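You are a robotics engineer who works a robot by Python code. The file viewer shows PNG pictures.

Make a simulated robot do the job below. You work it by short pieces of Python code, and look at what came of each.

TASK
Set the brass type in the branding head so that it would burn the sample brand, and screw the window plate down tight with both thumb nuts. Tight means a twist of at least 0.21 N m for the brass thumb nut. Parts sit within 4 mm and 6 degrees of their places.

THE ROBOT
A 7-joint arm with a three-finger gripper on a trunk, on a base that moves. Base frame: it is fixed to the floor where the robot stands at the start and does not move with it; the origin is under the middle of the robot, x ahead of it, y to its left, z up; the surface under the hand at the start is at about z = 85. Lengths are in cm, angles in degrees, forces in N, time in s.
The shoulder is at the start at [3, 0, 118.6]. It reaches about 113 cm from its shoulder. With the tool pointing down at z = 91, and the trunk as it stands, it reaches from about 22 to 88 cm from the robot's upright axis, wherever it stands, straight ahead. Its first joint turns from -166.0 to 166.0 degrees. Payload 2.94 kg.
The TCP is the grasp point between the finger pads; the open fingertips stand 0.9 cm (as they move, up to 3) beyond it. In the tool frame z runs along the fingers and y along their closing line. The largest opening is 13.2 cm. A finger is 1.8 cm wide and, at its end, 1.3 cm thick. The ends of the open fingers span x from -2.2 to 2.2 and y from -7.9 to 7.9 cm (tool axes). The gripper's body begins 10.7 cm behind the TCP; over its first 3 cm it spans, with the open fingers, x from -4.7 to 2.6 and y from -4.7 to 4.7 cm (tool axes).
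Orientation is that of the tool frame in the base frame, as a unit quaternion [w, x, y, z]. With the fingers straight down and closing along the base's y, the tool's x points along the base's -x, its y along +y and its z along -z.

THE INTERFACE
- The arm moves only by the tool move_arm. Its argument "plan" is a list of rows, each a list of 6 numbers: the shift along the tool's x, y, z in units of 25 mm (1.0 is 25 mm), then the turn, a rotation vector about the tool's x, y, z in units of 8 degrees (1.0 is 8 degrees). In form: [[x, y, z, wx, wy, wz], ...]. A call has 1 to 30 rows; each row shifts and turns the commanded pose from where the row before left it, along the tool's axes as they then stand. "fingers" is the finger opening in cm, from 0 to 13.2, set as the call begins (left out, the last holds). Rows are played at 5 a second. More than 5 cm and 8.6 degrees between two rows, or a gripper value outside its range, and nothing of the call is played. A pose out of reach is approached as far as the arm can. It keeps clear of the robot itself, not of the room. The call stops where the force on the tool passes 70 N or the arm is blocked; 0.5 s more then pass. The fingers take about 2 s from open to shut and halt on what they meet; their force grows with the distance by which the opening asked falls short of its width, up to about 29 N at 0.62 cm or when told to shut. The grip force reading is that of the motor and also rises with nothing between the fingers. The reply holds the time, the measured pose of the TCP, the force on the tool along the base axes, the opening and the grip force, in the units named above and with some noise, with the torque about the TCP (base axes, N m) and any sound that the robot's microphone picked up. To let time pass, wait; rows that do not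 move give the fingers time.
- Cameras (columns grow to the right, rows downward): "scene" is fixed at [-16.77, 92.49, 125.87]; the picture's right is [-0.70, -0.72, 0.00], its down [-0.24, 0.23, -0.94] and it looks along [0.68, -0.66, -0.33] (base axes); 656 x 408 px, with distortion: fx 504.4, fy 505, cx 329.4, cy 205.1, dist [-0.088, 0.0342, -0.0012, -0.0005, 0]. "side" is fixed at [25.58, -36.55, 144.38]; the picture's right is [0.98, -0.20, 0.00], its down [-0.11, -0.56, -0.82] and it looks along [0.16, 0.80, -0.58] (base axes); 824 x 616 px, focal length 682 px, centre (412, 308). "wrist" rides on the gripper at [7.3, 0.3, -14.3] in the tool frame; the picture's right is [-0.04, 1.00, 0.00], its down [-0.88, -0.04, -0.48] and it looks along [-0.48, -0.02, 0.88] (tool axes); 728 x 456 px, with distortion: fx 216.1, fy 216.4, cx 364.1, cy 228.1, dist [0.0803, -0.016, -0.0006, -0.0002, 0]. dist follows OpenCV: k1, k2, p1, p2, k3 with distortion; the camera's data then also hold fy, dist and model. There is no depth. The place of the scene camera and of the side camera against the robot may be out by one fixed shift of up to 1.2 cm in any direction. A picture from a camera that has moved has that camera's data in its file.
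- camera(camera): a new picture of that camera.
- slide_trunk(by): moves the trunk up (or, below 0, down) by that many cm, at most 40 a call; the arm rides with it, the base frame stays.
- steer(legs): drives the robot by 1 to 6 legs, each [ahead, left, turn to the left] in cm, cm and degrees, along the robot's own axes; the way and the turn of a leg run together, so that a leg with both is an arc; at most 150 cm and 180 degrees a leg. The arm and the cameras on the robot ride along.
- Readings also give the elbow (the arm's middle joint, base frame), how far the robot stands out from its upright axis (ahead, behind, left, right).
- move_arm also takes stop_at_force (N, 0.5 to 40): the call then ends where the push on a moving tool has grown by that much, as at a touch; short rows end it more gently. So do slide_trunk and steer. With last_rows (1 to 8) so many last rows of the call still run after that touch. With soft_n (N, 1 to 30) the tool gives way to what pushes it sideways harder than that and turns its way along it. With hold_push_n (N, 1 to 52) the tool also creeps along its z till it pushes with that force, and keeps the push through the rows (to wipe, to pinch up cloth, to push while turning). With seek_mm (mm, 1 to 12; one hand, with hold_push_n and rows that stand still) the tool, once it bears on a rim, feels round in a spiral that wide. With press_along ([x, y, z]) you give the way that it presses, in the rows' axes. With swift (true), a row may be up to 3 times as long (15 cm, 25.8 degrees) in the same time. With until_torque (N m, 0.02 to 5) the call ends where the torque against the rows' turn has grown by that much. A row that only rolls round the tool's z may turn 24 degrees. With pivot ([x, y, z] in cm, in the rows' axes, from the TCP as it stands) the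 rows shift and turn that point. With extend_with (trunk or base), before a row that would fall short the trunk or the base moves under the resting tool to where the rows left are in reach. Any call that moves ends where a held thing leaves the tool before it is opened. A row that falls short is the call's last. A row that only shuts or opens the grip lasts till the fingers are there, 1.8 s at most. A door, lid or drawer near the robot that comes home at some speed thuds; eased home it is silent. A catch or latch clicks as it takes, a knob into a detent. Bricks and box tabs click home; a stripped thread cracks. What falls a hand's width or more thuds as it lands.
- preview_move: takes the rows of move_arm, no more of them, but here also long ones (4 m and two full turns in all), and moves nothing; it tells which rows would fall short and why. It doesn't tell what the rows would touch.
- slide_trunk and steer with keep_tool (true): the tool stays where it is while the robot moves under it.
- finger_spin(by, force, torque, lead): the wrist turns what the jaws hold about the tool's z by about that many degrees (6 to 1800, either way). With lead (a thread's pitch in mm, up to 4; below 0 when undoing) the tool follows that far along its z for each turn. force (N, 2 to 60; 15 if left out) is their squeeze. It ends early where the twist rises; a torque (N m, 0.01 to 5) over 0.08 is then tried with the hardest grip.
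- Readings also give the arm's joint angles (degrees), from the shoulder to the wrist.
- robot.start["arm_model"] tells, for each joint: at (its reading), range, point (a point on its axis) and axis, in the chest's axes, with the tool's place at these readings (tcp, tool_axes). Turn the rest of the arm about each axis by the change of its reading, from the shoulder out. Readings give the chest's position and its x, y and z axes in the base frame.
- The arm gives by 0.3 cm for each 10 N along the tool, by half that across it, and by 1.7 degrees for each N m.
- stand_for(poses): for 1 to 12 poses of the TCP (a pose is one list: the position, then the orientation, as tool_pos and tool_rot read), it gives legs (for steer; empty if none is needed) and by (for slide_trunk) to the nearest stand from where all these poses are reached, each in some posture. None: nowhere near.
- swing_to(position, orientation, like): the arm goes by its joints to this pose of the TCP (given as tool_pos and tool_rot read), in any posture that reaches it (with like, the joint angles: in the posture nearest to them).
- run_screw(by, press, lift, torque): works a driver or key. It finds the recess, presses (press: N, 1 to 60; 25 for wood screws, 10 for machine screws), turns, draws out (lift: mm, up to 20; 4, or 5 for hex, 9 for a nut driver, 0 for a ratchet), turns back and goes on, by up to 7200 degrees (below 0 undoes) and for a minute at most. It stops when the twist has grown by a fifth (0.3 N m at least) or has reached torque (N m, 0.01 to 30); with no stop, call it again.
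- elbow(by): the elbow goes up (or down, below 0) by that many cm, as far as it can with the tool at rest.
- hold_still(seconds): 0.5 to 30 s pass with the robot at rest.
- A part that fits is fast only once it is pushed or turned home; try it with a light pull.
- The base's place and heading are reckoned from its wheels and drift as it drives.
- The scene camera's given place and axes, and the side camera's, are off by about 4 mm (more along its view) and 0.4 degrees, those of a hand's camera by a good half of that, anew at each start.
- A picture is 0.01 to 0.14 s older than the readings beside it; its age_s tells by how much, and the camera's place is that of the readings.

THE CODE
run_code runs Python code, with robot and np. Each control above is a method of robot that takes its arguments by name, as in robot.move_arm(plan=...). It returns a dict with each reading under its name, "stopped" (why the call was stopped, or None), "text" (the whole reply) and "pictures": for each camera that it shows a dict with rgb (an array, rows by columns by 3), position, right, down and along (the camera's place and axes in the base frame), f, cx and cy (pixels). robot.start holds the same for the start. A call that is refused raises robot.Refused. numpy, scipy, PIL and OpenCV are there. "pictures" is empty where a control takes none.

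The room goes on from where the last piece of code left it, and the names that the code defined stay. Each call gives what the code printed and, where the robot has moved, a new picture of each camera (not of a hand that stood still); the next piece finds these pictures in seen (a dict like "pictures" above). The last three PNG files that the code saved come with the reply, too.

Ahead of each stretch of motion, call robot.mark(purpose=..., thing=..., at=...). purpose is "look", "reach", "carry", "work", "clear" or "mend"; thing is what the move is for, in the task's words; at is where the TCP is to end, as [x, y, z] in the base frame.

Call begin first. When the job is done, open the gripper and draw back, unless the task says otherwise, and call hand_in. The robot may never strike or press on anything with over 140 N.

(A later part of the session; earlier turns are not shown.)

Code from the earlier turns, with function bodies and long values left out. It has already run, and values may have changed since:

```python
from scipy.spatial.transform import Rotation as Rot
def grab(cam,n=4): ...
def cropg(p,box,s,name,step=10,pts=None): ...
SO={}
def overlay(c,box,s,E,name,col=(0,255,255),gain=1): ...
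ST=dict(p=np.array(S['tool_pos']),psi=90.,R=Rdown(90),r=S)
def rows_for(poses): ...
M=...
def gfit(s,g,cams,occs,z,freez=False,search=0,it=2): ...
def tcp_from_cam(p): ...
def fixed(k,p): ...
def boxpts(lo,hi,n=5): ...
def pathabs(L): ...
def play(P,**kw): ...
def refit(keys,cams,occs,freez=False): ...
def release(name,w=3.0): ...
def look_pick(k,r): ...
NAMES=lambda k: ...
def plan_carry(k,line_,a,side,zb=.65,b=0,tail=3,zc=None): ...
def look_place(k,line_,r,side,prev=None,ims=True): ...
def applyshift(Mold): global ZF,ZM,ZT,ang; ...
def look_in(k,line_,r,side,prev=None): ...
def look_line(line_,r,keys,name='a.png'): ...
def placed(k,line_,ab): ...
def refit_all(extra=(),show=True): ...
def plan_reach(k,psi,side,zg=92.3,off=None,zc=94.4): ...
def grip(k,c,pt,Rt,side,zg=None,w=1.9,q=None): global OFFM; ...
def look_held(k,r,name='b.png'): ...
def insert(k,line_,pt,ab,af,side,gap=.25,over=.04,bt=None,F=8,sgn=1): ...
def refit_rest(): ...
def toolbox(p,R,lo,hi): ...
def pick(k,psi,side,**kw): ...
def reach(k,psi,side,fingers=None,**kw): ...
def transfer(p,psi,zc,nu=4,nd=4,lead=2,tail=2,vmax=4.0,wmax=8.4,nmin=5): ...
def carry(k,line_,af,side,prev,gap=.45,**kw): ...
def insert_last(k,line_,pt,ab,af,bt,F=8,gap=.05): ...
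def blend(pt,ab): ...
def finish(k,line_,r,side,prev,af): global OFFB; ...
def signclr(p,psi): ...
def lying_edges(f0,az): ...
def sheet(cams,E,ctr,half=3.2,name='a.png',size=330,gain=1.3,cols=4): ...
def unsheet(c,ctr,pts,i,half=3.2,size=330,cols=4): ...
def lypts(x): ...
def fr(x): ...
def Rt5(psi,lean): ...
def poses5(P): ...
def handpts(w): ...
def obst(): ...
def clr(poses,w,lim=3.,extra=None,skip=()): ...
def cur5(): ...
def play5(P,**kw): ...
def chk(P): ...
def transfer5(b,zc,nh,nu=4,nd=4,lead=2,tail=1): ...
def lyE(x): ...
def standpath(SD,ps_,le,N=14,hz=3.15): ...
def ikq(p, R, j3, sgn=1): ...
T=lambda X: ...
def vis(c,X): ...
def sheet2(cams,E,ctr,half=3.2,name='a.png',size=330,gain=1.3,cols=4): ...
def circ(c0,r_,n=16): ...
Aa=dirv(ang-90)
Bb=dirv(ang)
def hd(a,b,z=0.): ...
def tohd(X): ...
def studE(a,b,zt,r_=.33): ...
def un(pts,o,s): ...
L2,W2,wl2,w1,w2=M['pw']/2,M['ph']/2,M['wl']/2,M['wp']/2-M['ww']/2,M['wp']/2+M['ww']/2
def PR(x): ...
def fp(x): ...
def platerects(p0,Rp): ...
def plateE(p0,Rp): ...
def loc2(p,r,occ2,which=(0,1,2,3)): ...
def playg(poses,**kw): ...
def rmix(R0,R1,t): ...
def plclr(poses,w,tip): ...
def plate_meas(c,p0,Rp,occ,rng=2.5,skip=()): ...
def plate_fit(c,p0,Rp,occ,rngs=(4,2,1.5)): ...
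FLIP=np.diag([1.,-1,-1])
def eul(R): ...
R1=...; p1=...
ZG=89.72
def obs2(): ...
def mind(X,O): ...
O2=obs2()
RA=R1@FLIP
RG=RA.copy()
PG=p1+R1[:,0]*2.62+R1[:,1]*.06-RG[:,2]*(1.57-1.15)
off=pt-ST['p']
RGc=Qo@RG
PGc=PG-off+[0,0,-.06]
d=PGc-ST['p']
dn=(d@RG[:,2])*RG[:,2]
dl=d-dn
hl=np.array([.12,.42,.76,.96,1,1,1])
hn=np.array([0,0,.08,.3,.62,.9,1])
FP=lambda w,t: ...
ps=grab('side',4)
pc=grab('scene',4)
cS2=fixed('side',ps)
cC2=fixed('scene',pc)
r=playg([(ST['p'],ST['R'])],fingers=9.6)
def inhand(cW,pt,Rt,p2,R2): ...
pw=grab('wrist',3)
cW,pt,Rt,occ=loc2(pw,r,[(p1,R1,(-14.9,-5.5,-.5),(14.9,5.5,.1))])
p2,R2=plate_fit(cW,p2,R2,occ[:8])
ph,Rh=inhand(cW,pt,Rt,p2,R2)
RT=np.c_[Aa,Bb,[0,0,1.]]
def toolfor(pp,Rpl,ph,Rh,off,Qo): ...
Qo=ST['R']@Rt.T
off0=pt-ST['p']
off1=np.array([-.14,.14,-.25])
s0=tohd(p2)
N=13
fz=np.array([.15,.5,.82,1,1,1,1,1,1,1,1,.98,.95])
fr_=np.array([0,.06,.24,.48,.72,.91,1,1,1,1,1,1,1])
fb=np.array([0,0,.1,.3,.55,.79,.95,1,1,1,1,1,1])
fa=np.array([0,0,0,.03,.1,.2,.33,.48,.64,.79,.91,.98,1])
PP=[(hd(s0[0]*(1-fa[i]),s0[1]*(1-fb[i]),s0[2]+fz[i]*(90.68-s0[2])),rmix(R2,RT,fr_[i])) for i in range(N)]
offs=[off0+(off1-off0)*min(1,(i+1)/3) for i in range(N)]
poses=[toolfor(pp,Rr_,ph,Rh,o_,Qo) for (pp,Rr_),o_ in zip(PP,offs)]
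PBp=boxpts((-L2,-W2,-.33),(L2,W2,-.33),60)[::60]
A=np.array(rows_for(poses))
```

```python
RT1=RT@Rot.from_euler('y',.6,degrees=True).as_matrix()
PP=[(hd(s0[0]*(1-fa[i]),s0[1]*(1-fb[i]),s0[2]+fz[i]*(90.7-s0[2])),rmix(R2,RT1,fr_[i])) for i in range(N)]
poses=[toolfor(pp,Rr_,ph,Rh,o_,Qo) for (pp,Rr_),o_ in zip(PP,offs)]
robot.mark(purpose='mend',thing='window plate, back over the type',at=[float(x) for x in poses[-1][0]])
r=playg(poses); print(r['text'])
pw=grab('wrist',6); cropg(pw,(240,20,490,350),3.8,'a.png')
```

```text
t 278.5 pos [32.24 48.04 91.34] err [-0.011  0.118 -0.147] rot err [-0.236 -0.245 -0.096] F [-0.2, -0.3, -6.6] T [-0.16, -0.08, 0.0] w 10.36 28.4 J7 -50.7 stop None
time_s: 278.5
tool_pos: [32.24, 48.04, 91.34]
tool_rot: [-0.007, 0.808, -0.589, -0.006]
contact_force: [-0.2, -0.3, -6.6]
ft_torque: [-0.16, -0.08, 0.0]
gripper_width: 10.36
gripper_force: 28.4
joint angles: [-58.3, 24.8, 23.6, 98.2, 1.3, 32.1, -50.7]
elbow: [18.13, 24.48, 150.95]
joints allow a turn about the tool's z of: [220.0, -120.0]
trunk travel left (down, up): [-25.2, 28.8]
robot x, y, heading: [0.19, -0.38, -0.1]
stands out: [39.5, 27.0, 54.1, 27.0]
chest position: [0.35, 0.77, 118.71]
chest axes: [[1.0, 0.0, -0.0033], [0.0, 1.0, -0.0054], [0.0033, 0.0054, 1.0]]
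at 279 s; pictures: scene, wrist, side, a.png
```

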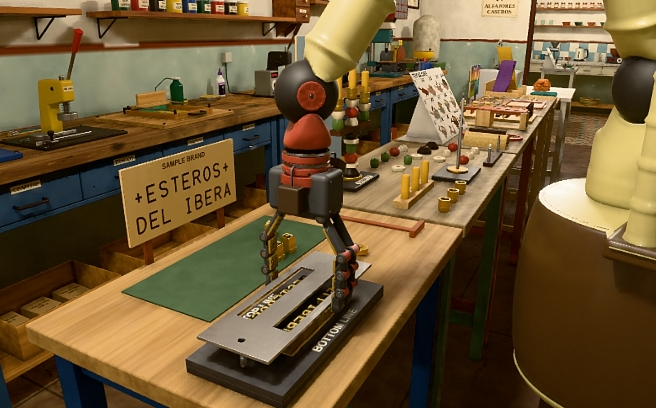

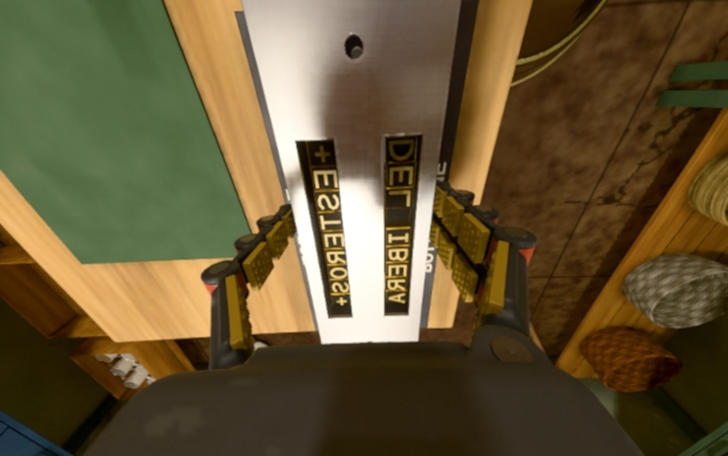

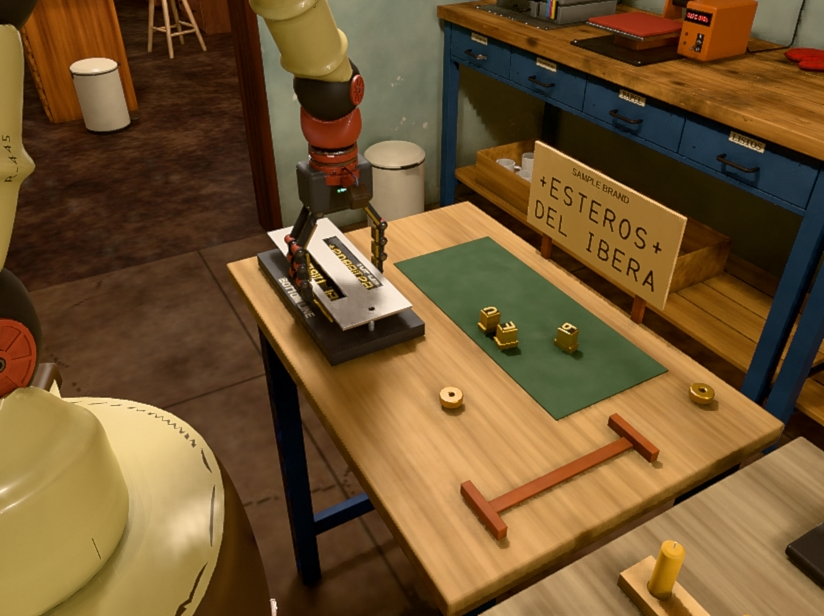

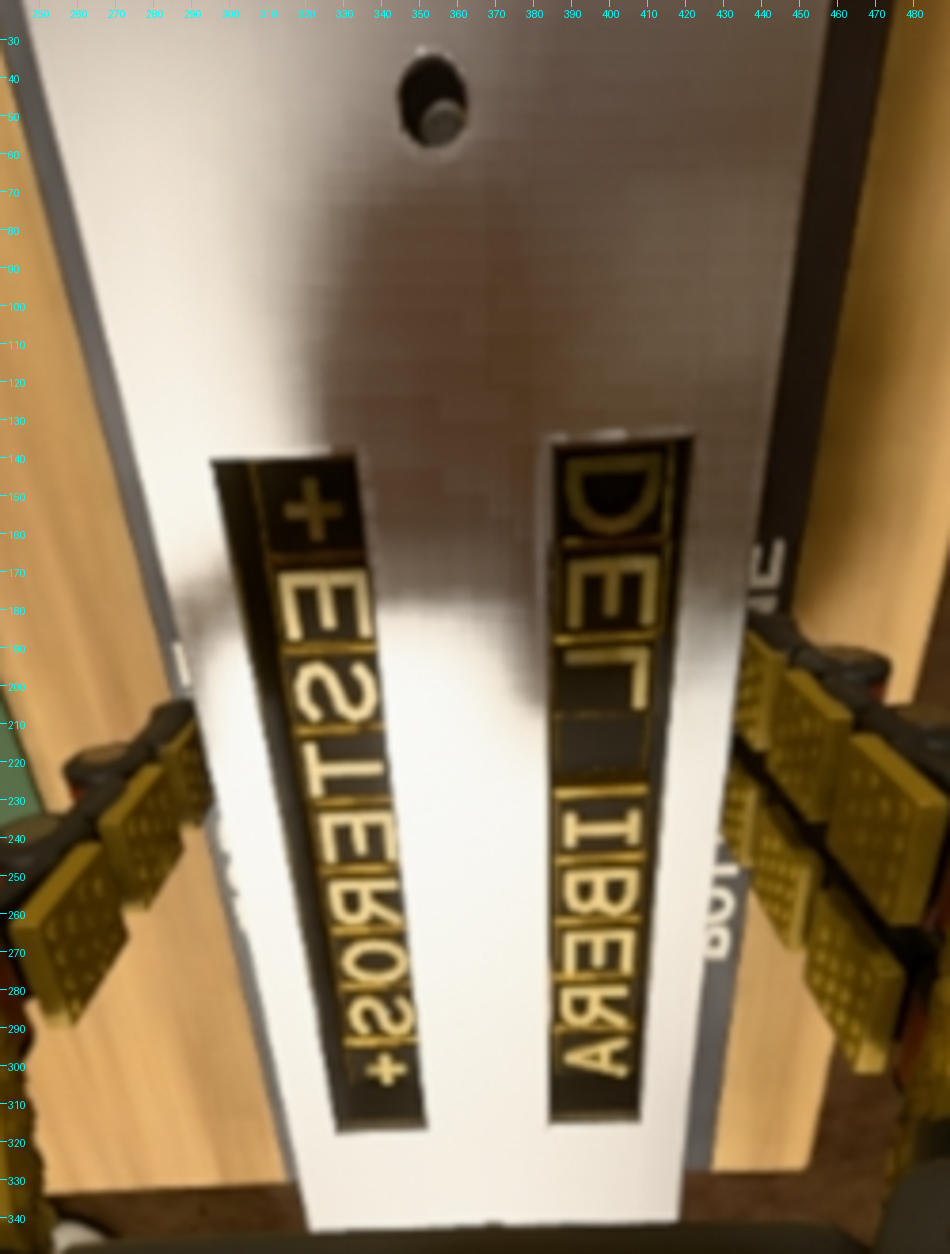

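```python
TOP=['+b','Ec','Sa','T','Ea','Rb','O','Sb','+a']; BOT=['D','Ed','L','I','B','Eb','Ra','A']
def look_plate(r,pw,glyphs=True,name='a.png'):
    global ph,Rh
    p_,R_=tcp_from_cam(pw); pp=p_+R_@ph; Rq=R_@Rh
    cW,pt,Rt,occ=loc2(pw,r,[(pp,Rq,(-14.8,-5.35,-.4),(14.8,5.35,.05))],which=(0,1))
    p2,R2=plate_fit(cW,pt+Rt@ph,Rt@Rh,occ[:8],rngs=(2.5,1.5,1.5)); ph,Rh=inhand(cW,pt,Rt,p2,R2)
    print('plate a,b,z',tohd(p2),'rot about a,b,z',np.degrees(Rot.from_matrix(RT.T@R2).as_rotvec()))
    E=plateE(p2,R2); G_={}
    if glyphs:
        for nm,row,sg_ in(('top',TOP,1),('bot',BOT,-1)):
            out=[]
            for j in row:
                q=dict(SO[j]); q['a']=q['a']; sc=gfit(q,j[0],[cW],[None],ZG,search=.15); X=q['p']
                l=np.r_[X[:2]-p2[:2],0]; out.append((j,sc[0] if sc else 0,*np.round(tohd(X)[:2]-[0,sg_*2.8],2).tolist(),round(float(l@R2[:,0]),2),round(float(l@R2[:,1]-sg_*M['wp']/2),2))); G_[j]=out[-1]
            print(nm); [print('  ',o) for o in out]
    overlay(cW,(270,20,450,345),4,E+circ(hd(12.65,0,89.0),.38),name,gain=1.5)
    return cW,pt,Rt,p2,R2,G_
cW,pt,Rt,p2,R2,G_=look_plate(r,pw)
ps=grab('side',6); pc=grab('scene',6); cS2=fixed('side',ps); cC2=fixed('scene',pc)
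overlay(cS2,(250,205,430,365),6.5,plateE(p2,R2),'b.png'); overlay(cC2,(185,240,395,400),6,plateE(p2,R2),'c.png')
```

```text
loc n 84 [54 30] dv [ 0.079  0.117 -0.129 -0.037  0.093  0.068] tcp [32.244 48.055 91.39 ] -cmd [-0.008  0.133 -0.097]
plate n 101 rms 0.25
plate in hand [-2.562  0.048  0.593] [ 0.868  0.452 -0.147] depth at fingers 0.57
plate a,b,z [ 0.067  0.117 90.844] rot about a,b,z [ 1.081  0.602 -0.101]
top
   ('+b', 0.8, 7.31, -0.02, 7.24, -0.12)
   ('Ec', 0.9, 5.51, -0.03, 5.43, -0.13)
   ('Sa', 0.95, 3.71, 0.02, 3.63, -0.09)
   ('T', 0.95, 1.91, 0.02, 1.84, -0.09)
   ('Ea', 0.91, 0.12, -0.07, 0.05, -0.18)
   ('Rb', 0.85, -1.75, -0.02, -1.82, -0.14)
   ('O', 0.72, -3.59, -0.09, -3.66, -0.21)
   ('Sb', 0.82, -5.44, -0.05, -5.52, -0.18)
   ('+a', 0.92, -7.36, 0.04, -7.43, -0.09)
bot
   ('D', 0.92, 7.31, 0.04, 7.25, -0.06)
   ('Ed', 0.95, 5.52, -0.02, 5.46, -0.12)
   ('L', 0.89, 3.73, 0.05, 3.67, -0.06)
   ('I', 0.95, 0.1, 0.0, 0.03, -0.11)
   ('B', 0.95, -1.7, -0.03, -1.76, -0.15)
   ('Eb', 0.91, -3.54, -0.02, -3.6, -0.14)
   ('Ra', 0.93, -5.35, 0.04, -5.42, -0.09)
   ('A', 0.97, -7.15, -0.02, -7.21, -0.15)
at 279 s; pictures: a.png, b.png, c.png
```

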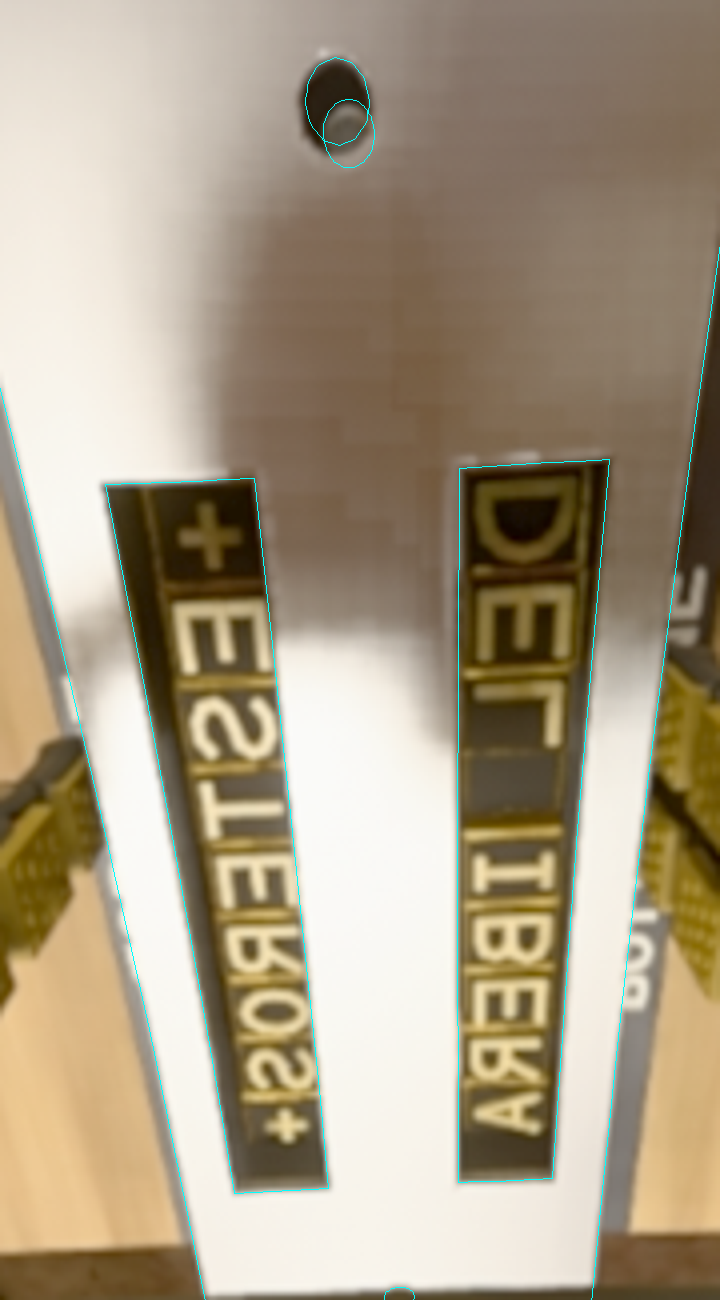

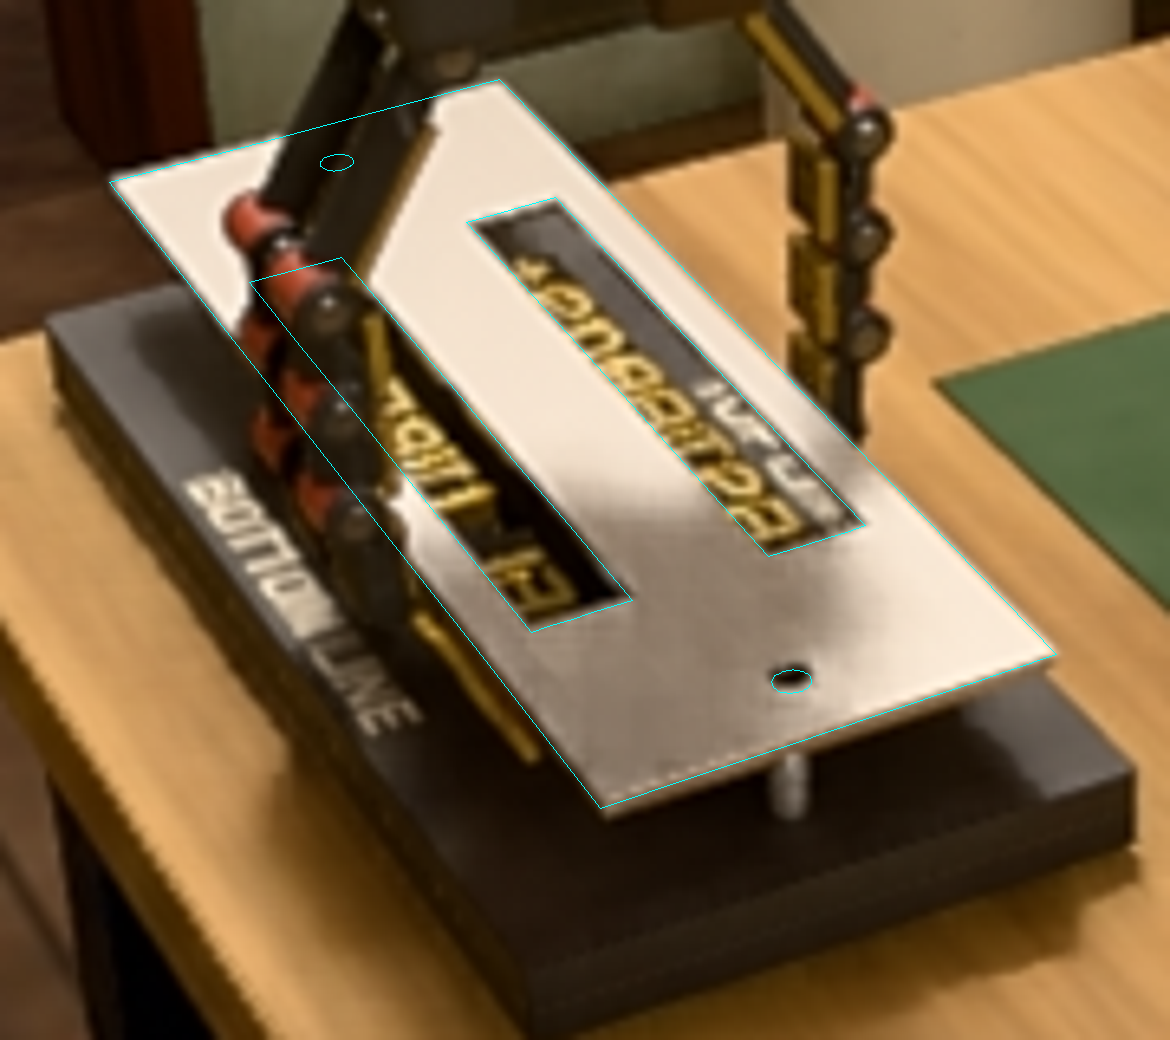

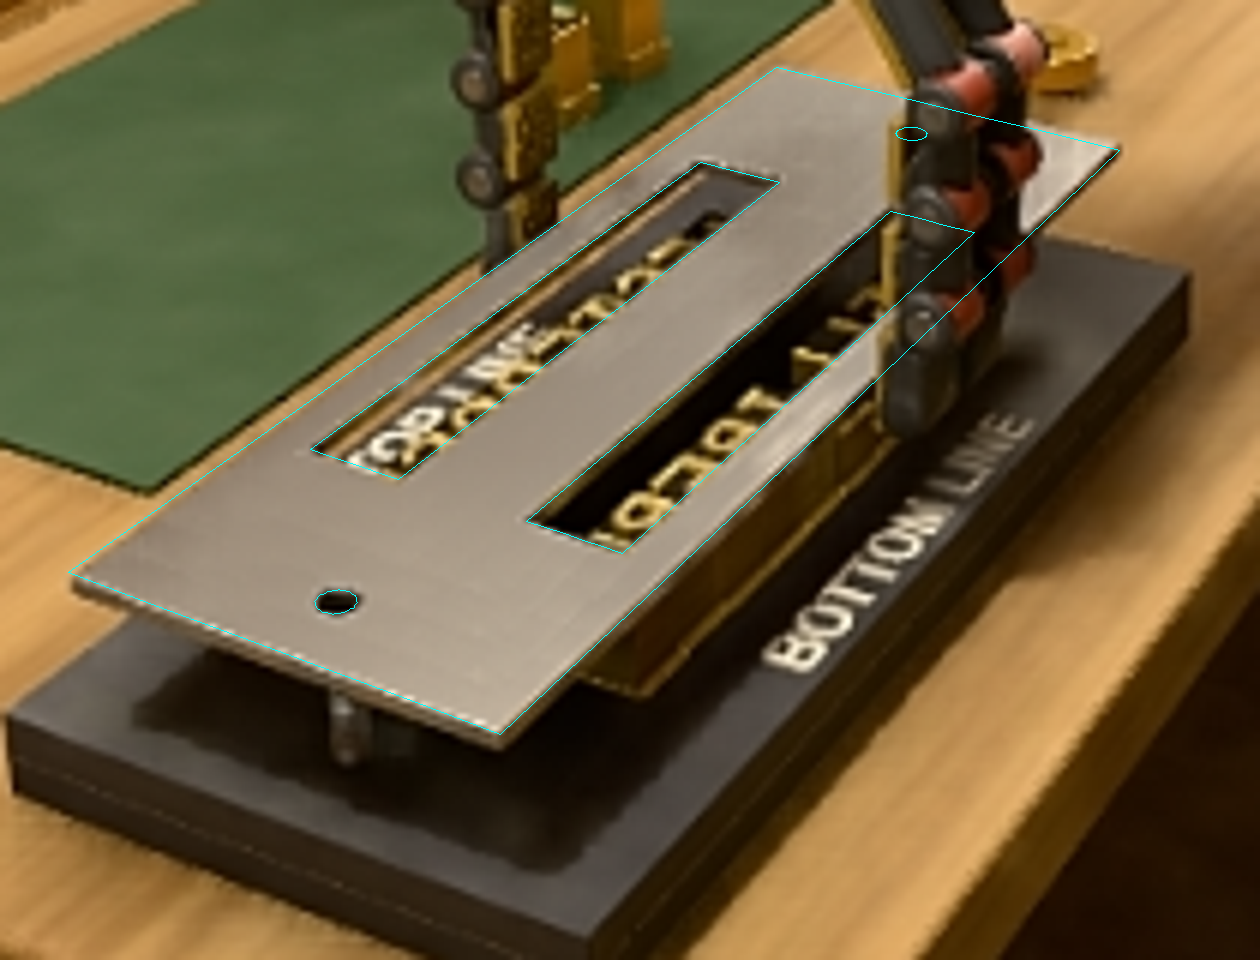

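```python
def plmove(steps,pref):
    # steps: cumulative (da,db,dz,rot about a,b,z) of the plate about pref
    out=[]
    for s_ in steps:
        Q=Rot.from_rotvec(RT@np.radians(s_[3:6])).as_matrix(); pc_=pref-(pt-ST['p'])
        out.append((pc_+RT@np.array(s_[:3])+Q@(ST['p']-pc_),Q@ST['R']))
    return out
D_=np.array([-.08,-.125,-.85,-.7,-.5,.15])
steps=[D_*np.r_[l,l,z,l,l,l] for l,z in((.5,.12),(1,.42),(1,.78),(1,1))]
OFFR=np.array(r['tool_pos'])-ST['p']
robot.mark(purpose='carry',thing='window plate',at=[float(ST['p'][0]),float(ST['p'][1]),89.3])
r=playg(plmove(steps,p2),stop_at_force=3)
pw=grab('wrist',6); cW,pt,Rt,p2,R2,G_=look_plate(r,pw)
```

```text
t 279.8 pos [32.05 48.27 90.49] err [-0.069  0.302 -0.169] rot err [ 0.266 -0.05   0.175] F [0.5, -0.2, -7.8] T [-0.17, -0.09, -0.03] w 10.36 28.0 J7 -51.7 stop None
loc n 81 [51 30] dv [-0.007 -0.019 -0.066 -0.076  0.085 -0.002] tcp [32.117 48.303 90.544] -cmd [-0.002  0.334 -0.115]
plate n 109 rms 0.24
plate in hand [-2.558  0.042  0.597] [ 0.704  0.493 -0.151] depth at fingers 0.57
plate a,b,z [-0.202  0.049 89.99 ] rot about a,b,z [0.14  0.45  0.422]
top
   ('+b', 0.82, 7.34, -0.02, 7.56, -0.13)
   ('Ec', 0.9, 5.54, -0.02, 5.76, -0.11)
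   ('Sa', 0.97, 3.72, 0.02, 3.95, -0.05)
   ('T', 0.98, 1.93, 0.02, 2.15, -0.04)
   ('Ea', 0.97, 0.13, -0.04, 0.35, -0.09)
   ('Rb', 0.94, -1.73, -0.01, -1.51, -0.04)
   ('O', 0.93, -3.59, -0.04, -3.37, -0.06)
   ('Sb', 0.92, -5.43, -0.03, -5.2, -0.04)
   ('+a', 0.98, -7.36, 0.07, -7.14, 0.07)
bot
   ('D', 0.84, 7.34, 0.05, 7.52, -0.05)
   ('Ed', 0.96, 5.55, -0.02, 5.73, -0.11)
   ('L', 0.95, 3.76, 0.05, 3.94, -0.03)
   ('I', 0.97, 0.11, 0.01, 0.29, -0.05)
   ('B', 0.97, -1.68, -0.03, -1.5, -0.07)
   ('Eb', 0.91, -3.53, -0.03, -3.35, -0.06)
   ('Ra', 0.94, -5.33, 0.04, -5.15, 0.03)
   ('A', 0.98, -7.15, -0.03, -6.97, -0.03)
at 280 s; pictures: scene, wrist, side, a.png
```

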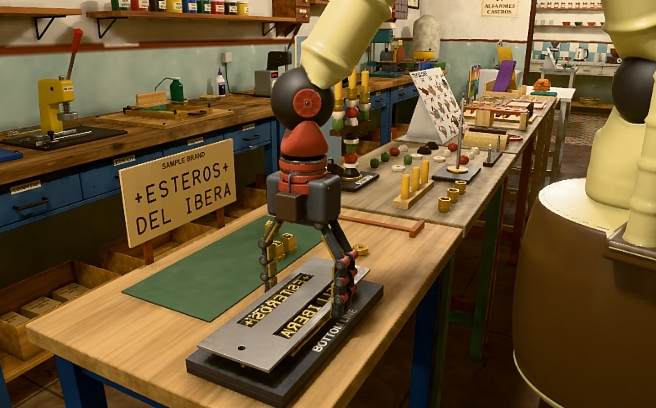

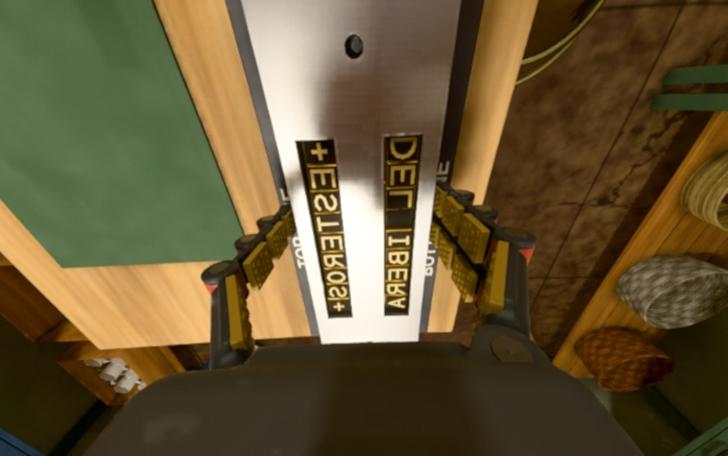

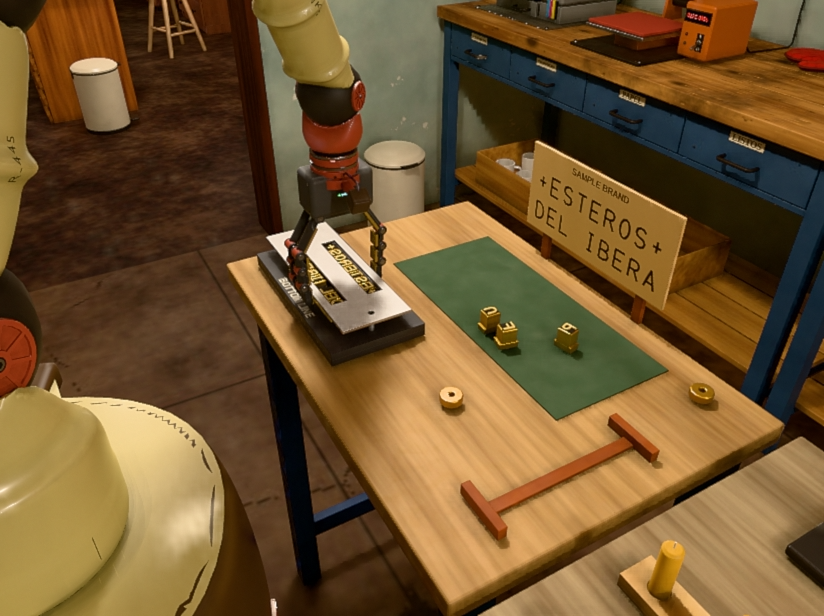

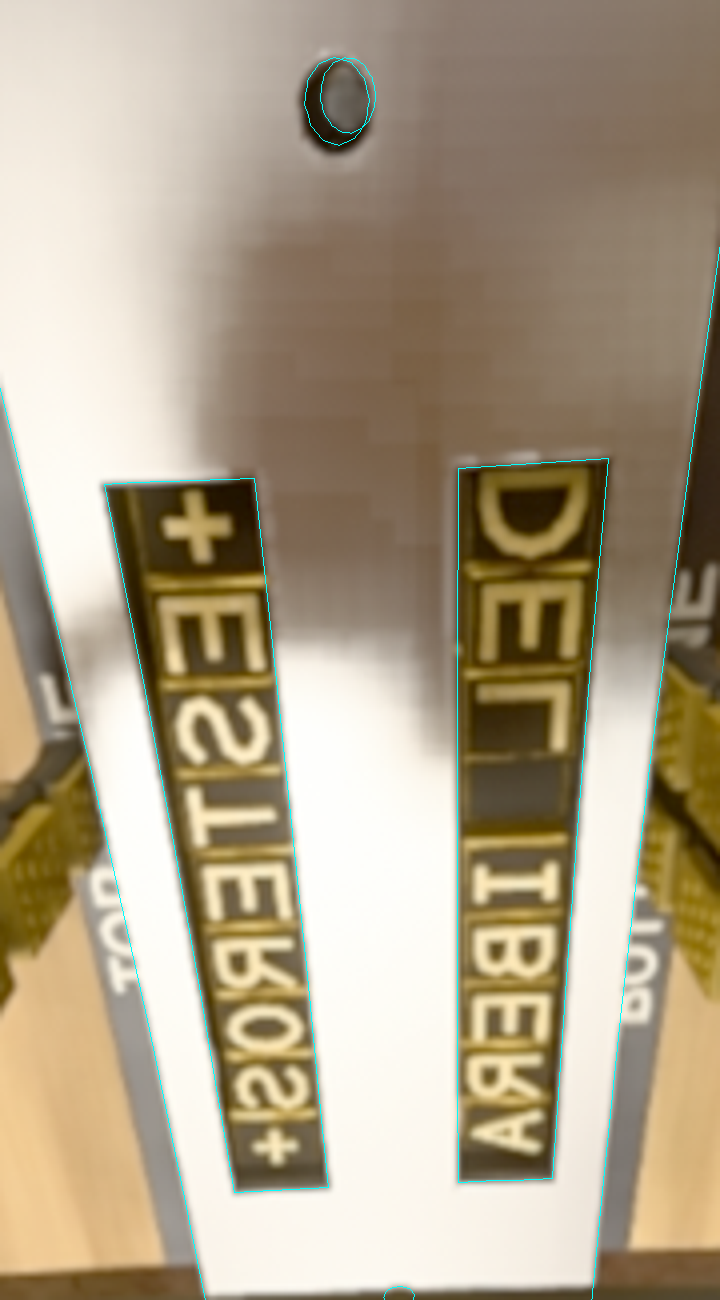

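```python
D_=np.array([.22,-.045,-.03,0,-.2,-.35])
OFFR=np.array(r['tool_pos'])-ST['p']
r=playg(plmove([D_*.6,D_],p2))
pw=grab('wrist',6); cW,pt,Rt,p2,R2,G_=look_plate(r,pw)
```

```text
t 280.6 pos [32.09 47.83 90.62] err [-0.039  0.088 -0.018] rot err [0.039 0.03  0.022] F [-0.3, -0.1, -6.0] T [-0.16, -0.04, -0.03] w 10.36 28.9 J7 -51.0 stop None
loc n 81 [52 29] dv [ 0.212  0.043  0.014 -0.068  0.008  0.035] tcp [32.064 47.944 90.455] -cmd [-0.065  0.202 -0.183]
plate n 108 rms 0.22
plate in hand [-2.559  0.035  0.605] [ 0.523  0.551 -0.142] depth at fingers 0.58
plate a,b,z [ 0.124 -0.082 89.876] rot about a,b,z [-0.08   0.019 -0.127]
top
   ('+b', 0.98, 7.3, -0.04, 7.17, 0.06)
   ('Ec', 0.93, 5.5, -0.03, 5.37, 0.07)
   ('Sa', 0.97, 3.69, 0.03, 3.56, 0.12)
   ('T', 0.98, 1.89, 0.03, 1.76, 0.12)
   ('Ea', 0.97, 0.11, -0.04, -0.02, 0.05)
   ('Rb', 0.97, -1.77, -0.01, -1.9, 0.07)
   ('O', 0.94, -3.61, -0.03, -3.75, 0.04)
   ('Sb', 0.92, -5.45, -0.02, -5.58, 0.05)
   ('+a', 0.99, -7.38, 0.07, -7.51, 0.14)
bot
   ('D', 0.98, 7.31, 0.05, 7.19, 0.14)
   ('Ed', 0.96, 5.51, -0.02, 5.39, 0.07)
   ('L', 0.94, 3.72, 0.06, 3.6, 0.15)
   ('I', 0.96, 0.08, 0.01, -0.04, 0.09)
   ('B', 0.97, -1.72, -0.02, -1.84, 0.06)
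   ('Eb', 0.92, -3.56, -0.01, -3.68, 0.06)
   ('Ra', 0.91, -5.37, 0.06, -5.49, 0.13)
   ('A', 0.98, -7.17, -0.01, -7.29, 0.05)
at 281 s; pictures: scene, wrist, side, a.png
```

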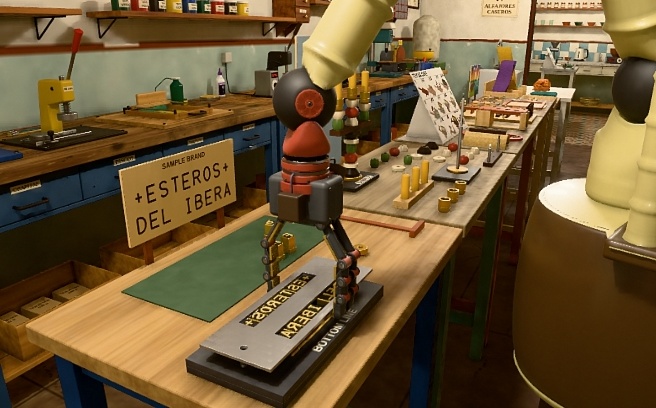

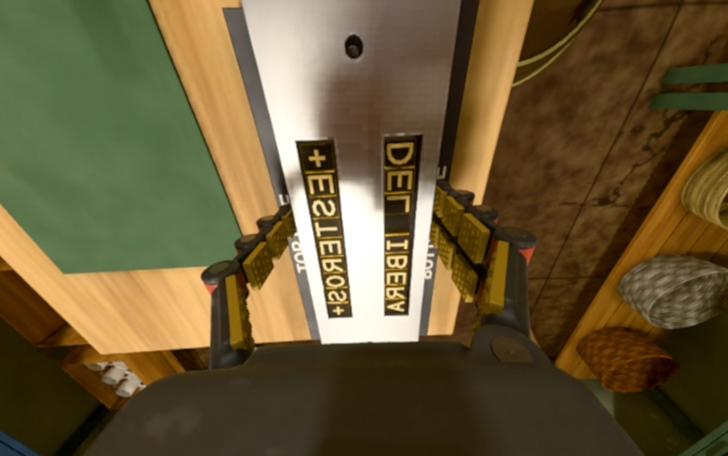

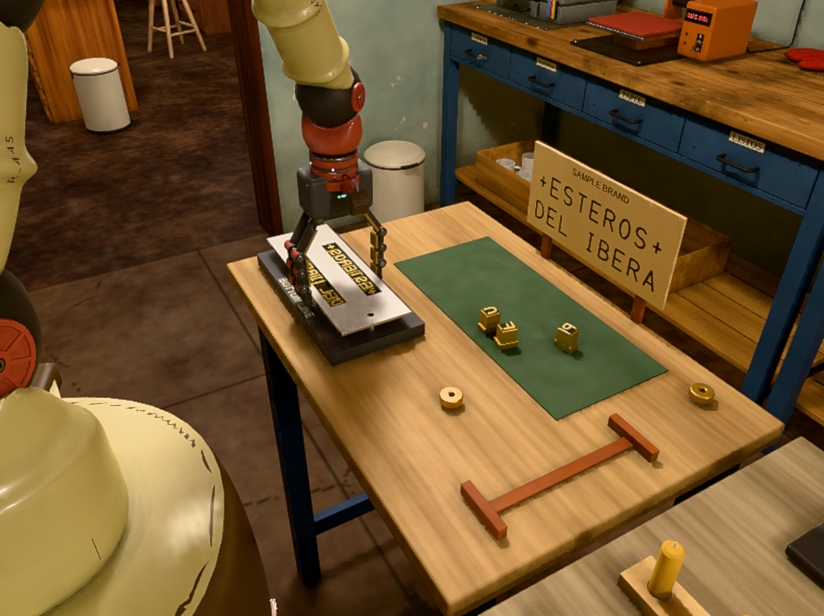

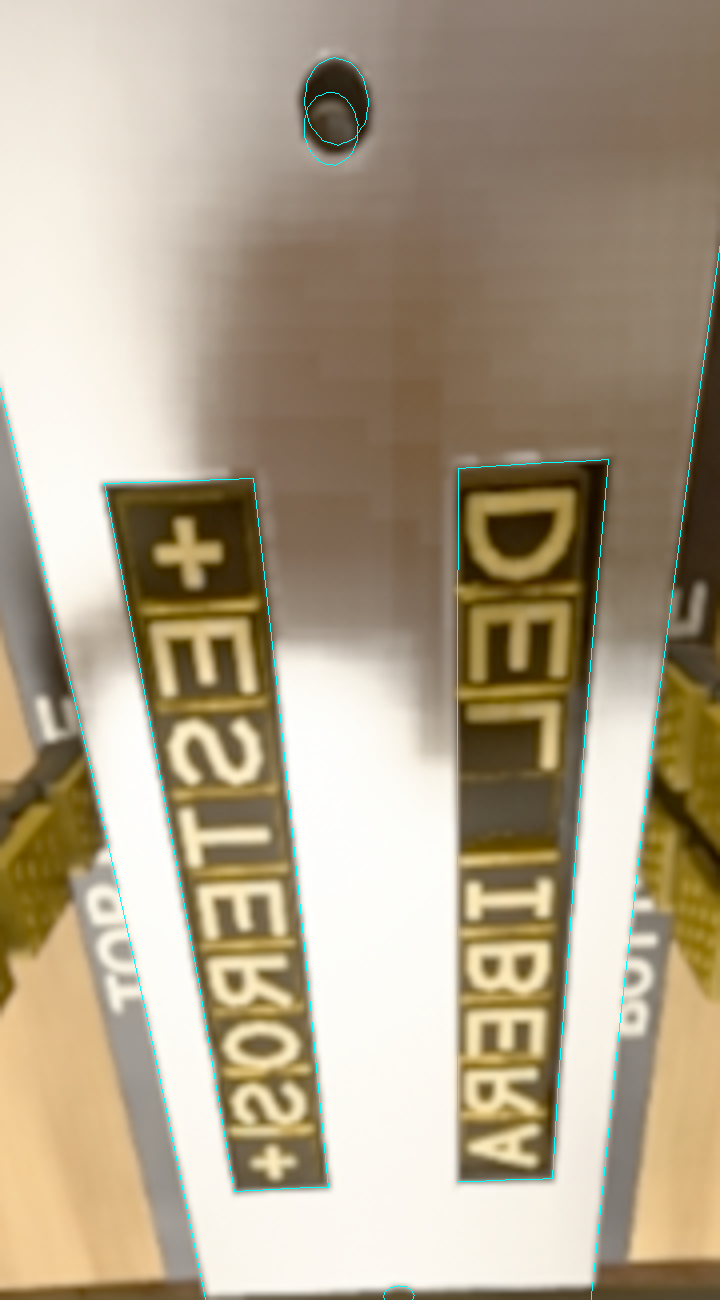

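```python
r=robot.hold_still(seconds=.5); print(r['tool_pos'],r.get('mean force'),r['ft_torque'])
pw=grab('wrist',6); cW,pt,Rt,p2,R2,G_=look_plate(r,pw,glyphs=False)
```

```text
[32.1, 47.85, 90.62] [-0.16, -0.01, -6.36] [-0.16, -0.05, 0.05]
loc n 81 [52 29] dv [ 0.206  0.037  0.02  -0.07   0.01   0.035] tcp [32.065 47.971 90.457] -cmd [-0.064  0.23  -0.181]
plate n 108 rms 0.22
plate in hand [-2.56   0.035  0.61 ] [ 0.543  0.573 -0.144] depth at fingers 0.58
plate a,b,z [ 0.098 -0.073 89.872] rot about a,b,z [-0.08  -0.027 -0.126]
at 281 s; pictures: scene, wrist, side, a.png
```

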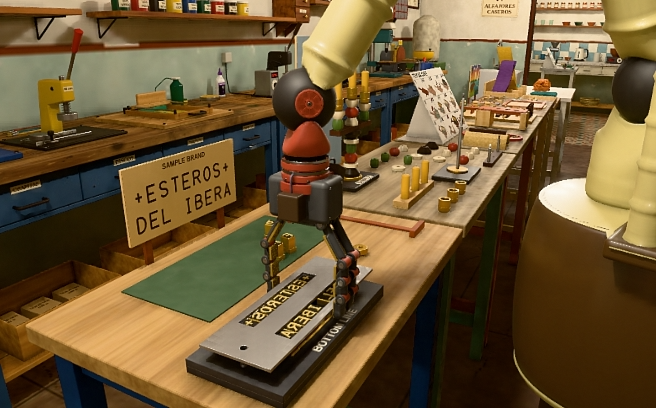

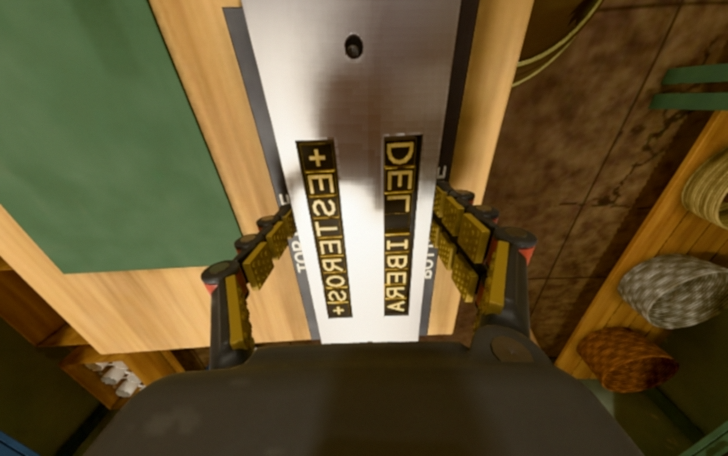

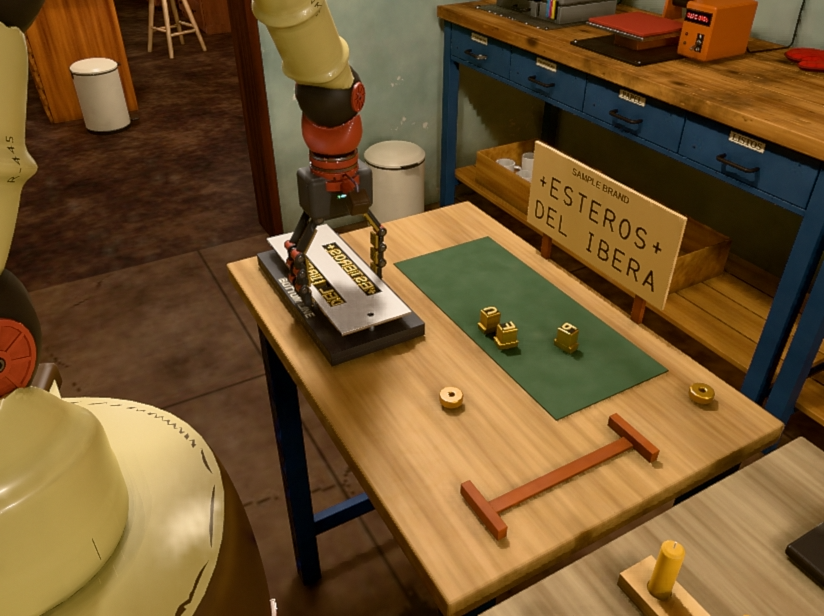

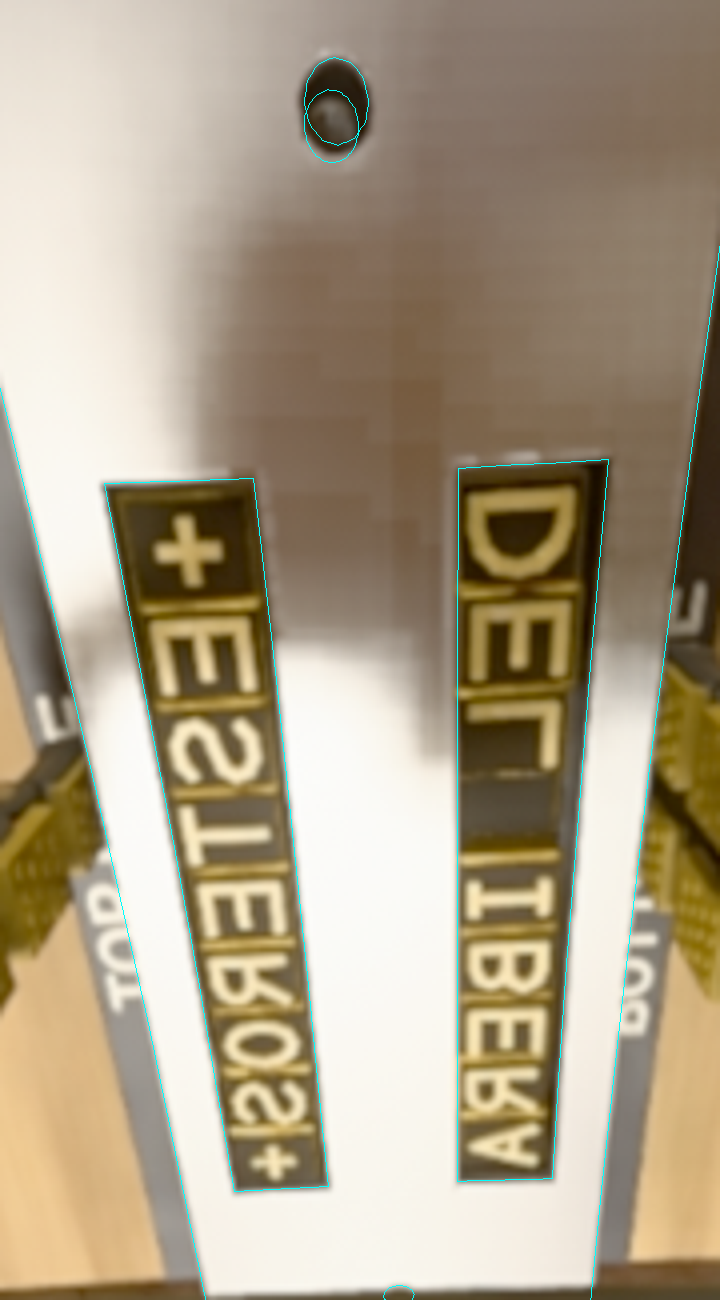

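```python
D_=np.array([-.10,.06,0,0,0,.1])
steps=[D_+[0,0,z,0,0,0] for z in(0,-.08,-.2,-.35,-.55,-.75,-.95,-1.1)]
OFFR=np.array(r['tool_pos'])-ST['p']
r=playg(plmove(steps,p2),stop_at_force=4)
pw=grab('wrist',6); cW,pt,Rt,p2,R2,G_=look_plate(r,pw)
pc=grab('scene',6); cC2=fixed('scene',pc); overlay(cC2,(185,240,395,400),6,[],'c.png')
```

```text
t 283.2 pos [32.05 48.03 89.43] err [-0.109  0.173 -0.108] rot err [0.04  0.03  0.015] F [-1.2, -0.1, -6.3] T [-0.15, -0.03, 0.02] w 10.36 28.1 J7 -50.9 stop None
loc n 77 [48 29] dv [-0.001  0.016  0.095 -0.051  0.095 -0.009] tcp [32.049 48.008 89.413] -cmd [-0.11   0.151 -0.125]
plate n 90 rms 0.23
plate in hand [-2.556  0.032  0.641] [ 0.48   0.737 -0.128] depth at fingers 0.61
plate a,b,z [ 0.061 -0.078 88.797] rot about a,b,z [-0.117 -0.191 -0.02 ]
top
   ('+b', 0.96, 7.36, -0.03, 7.3, 0.05)
   ('Ec', 0.93, 5.57, -0.03, 5.51, 0.05)
   ('Sa', 0.96, 3.75, 0.01, 3.68, 0.1)
   ('T', 0.97, 1.94, 0.02, 1.88, 0.1)
   ('Ea', 0.97, 0.16, -0.05, 0.1, 0.03)
   ('Rb', 0.93, -1.71, -0.02, -1.77, 0.06)
   ('O', 0.92, -3.56, -0.05, -3.62, 0.03)
   ('Sb', 0.93, -5.39, -0.04, -5.46, 0.04)
   ('+a', 0.54, -7.38, 0.03, -7.44, 0.11)
bot
   ('D', 0.98, 7.38, 0.03, 7.32, 0.11)
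   ('Ed', 0.96, 5.58, -0.02, 5.52, 0.06)
   ('L', 0.98, 3.78, 0.04, 3.72, 0.12)
   ('I', 0.96, 0.14, -0.0, 0.08, 0.07)
   ('B', 0.95, -1.65, -0.03, -1.71, 0.04)
   ('Eb', 0.93, -3.5, -0.04, -3.56, 0.04)
   ('Ra', 0.94, -5.3, 0.02, -5.36, 0.1)
   ('A', 0.65, -7.15, -0.04, -7.21, 0.04)
at 283 s; pictures: scene, wrist, side, a.png, c.png
```

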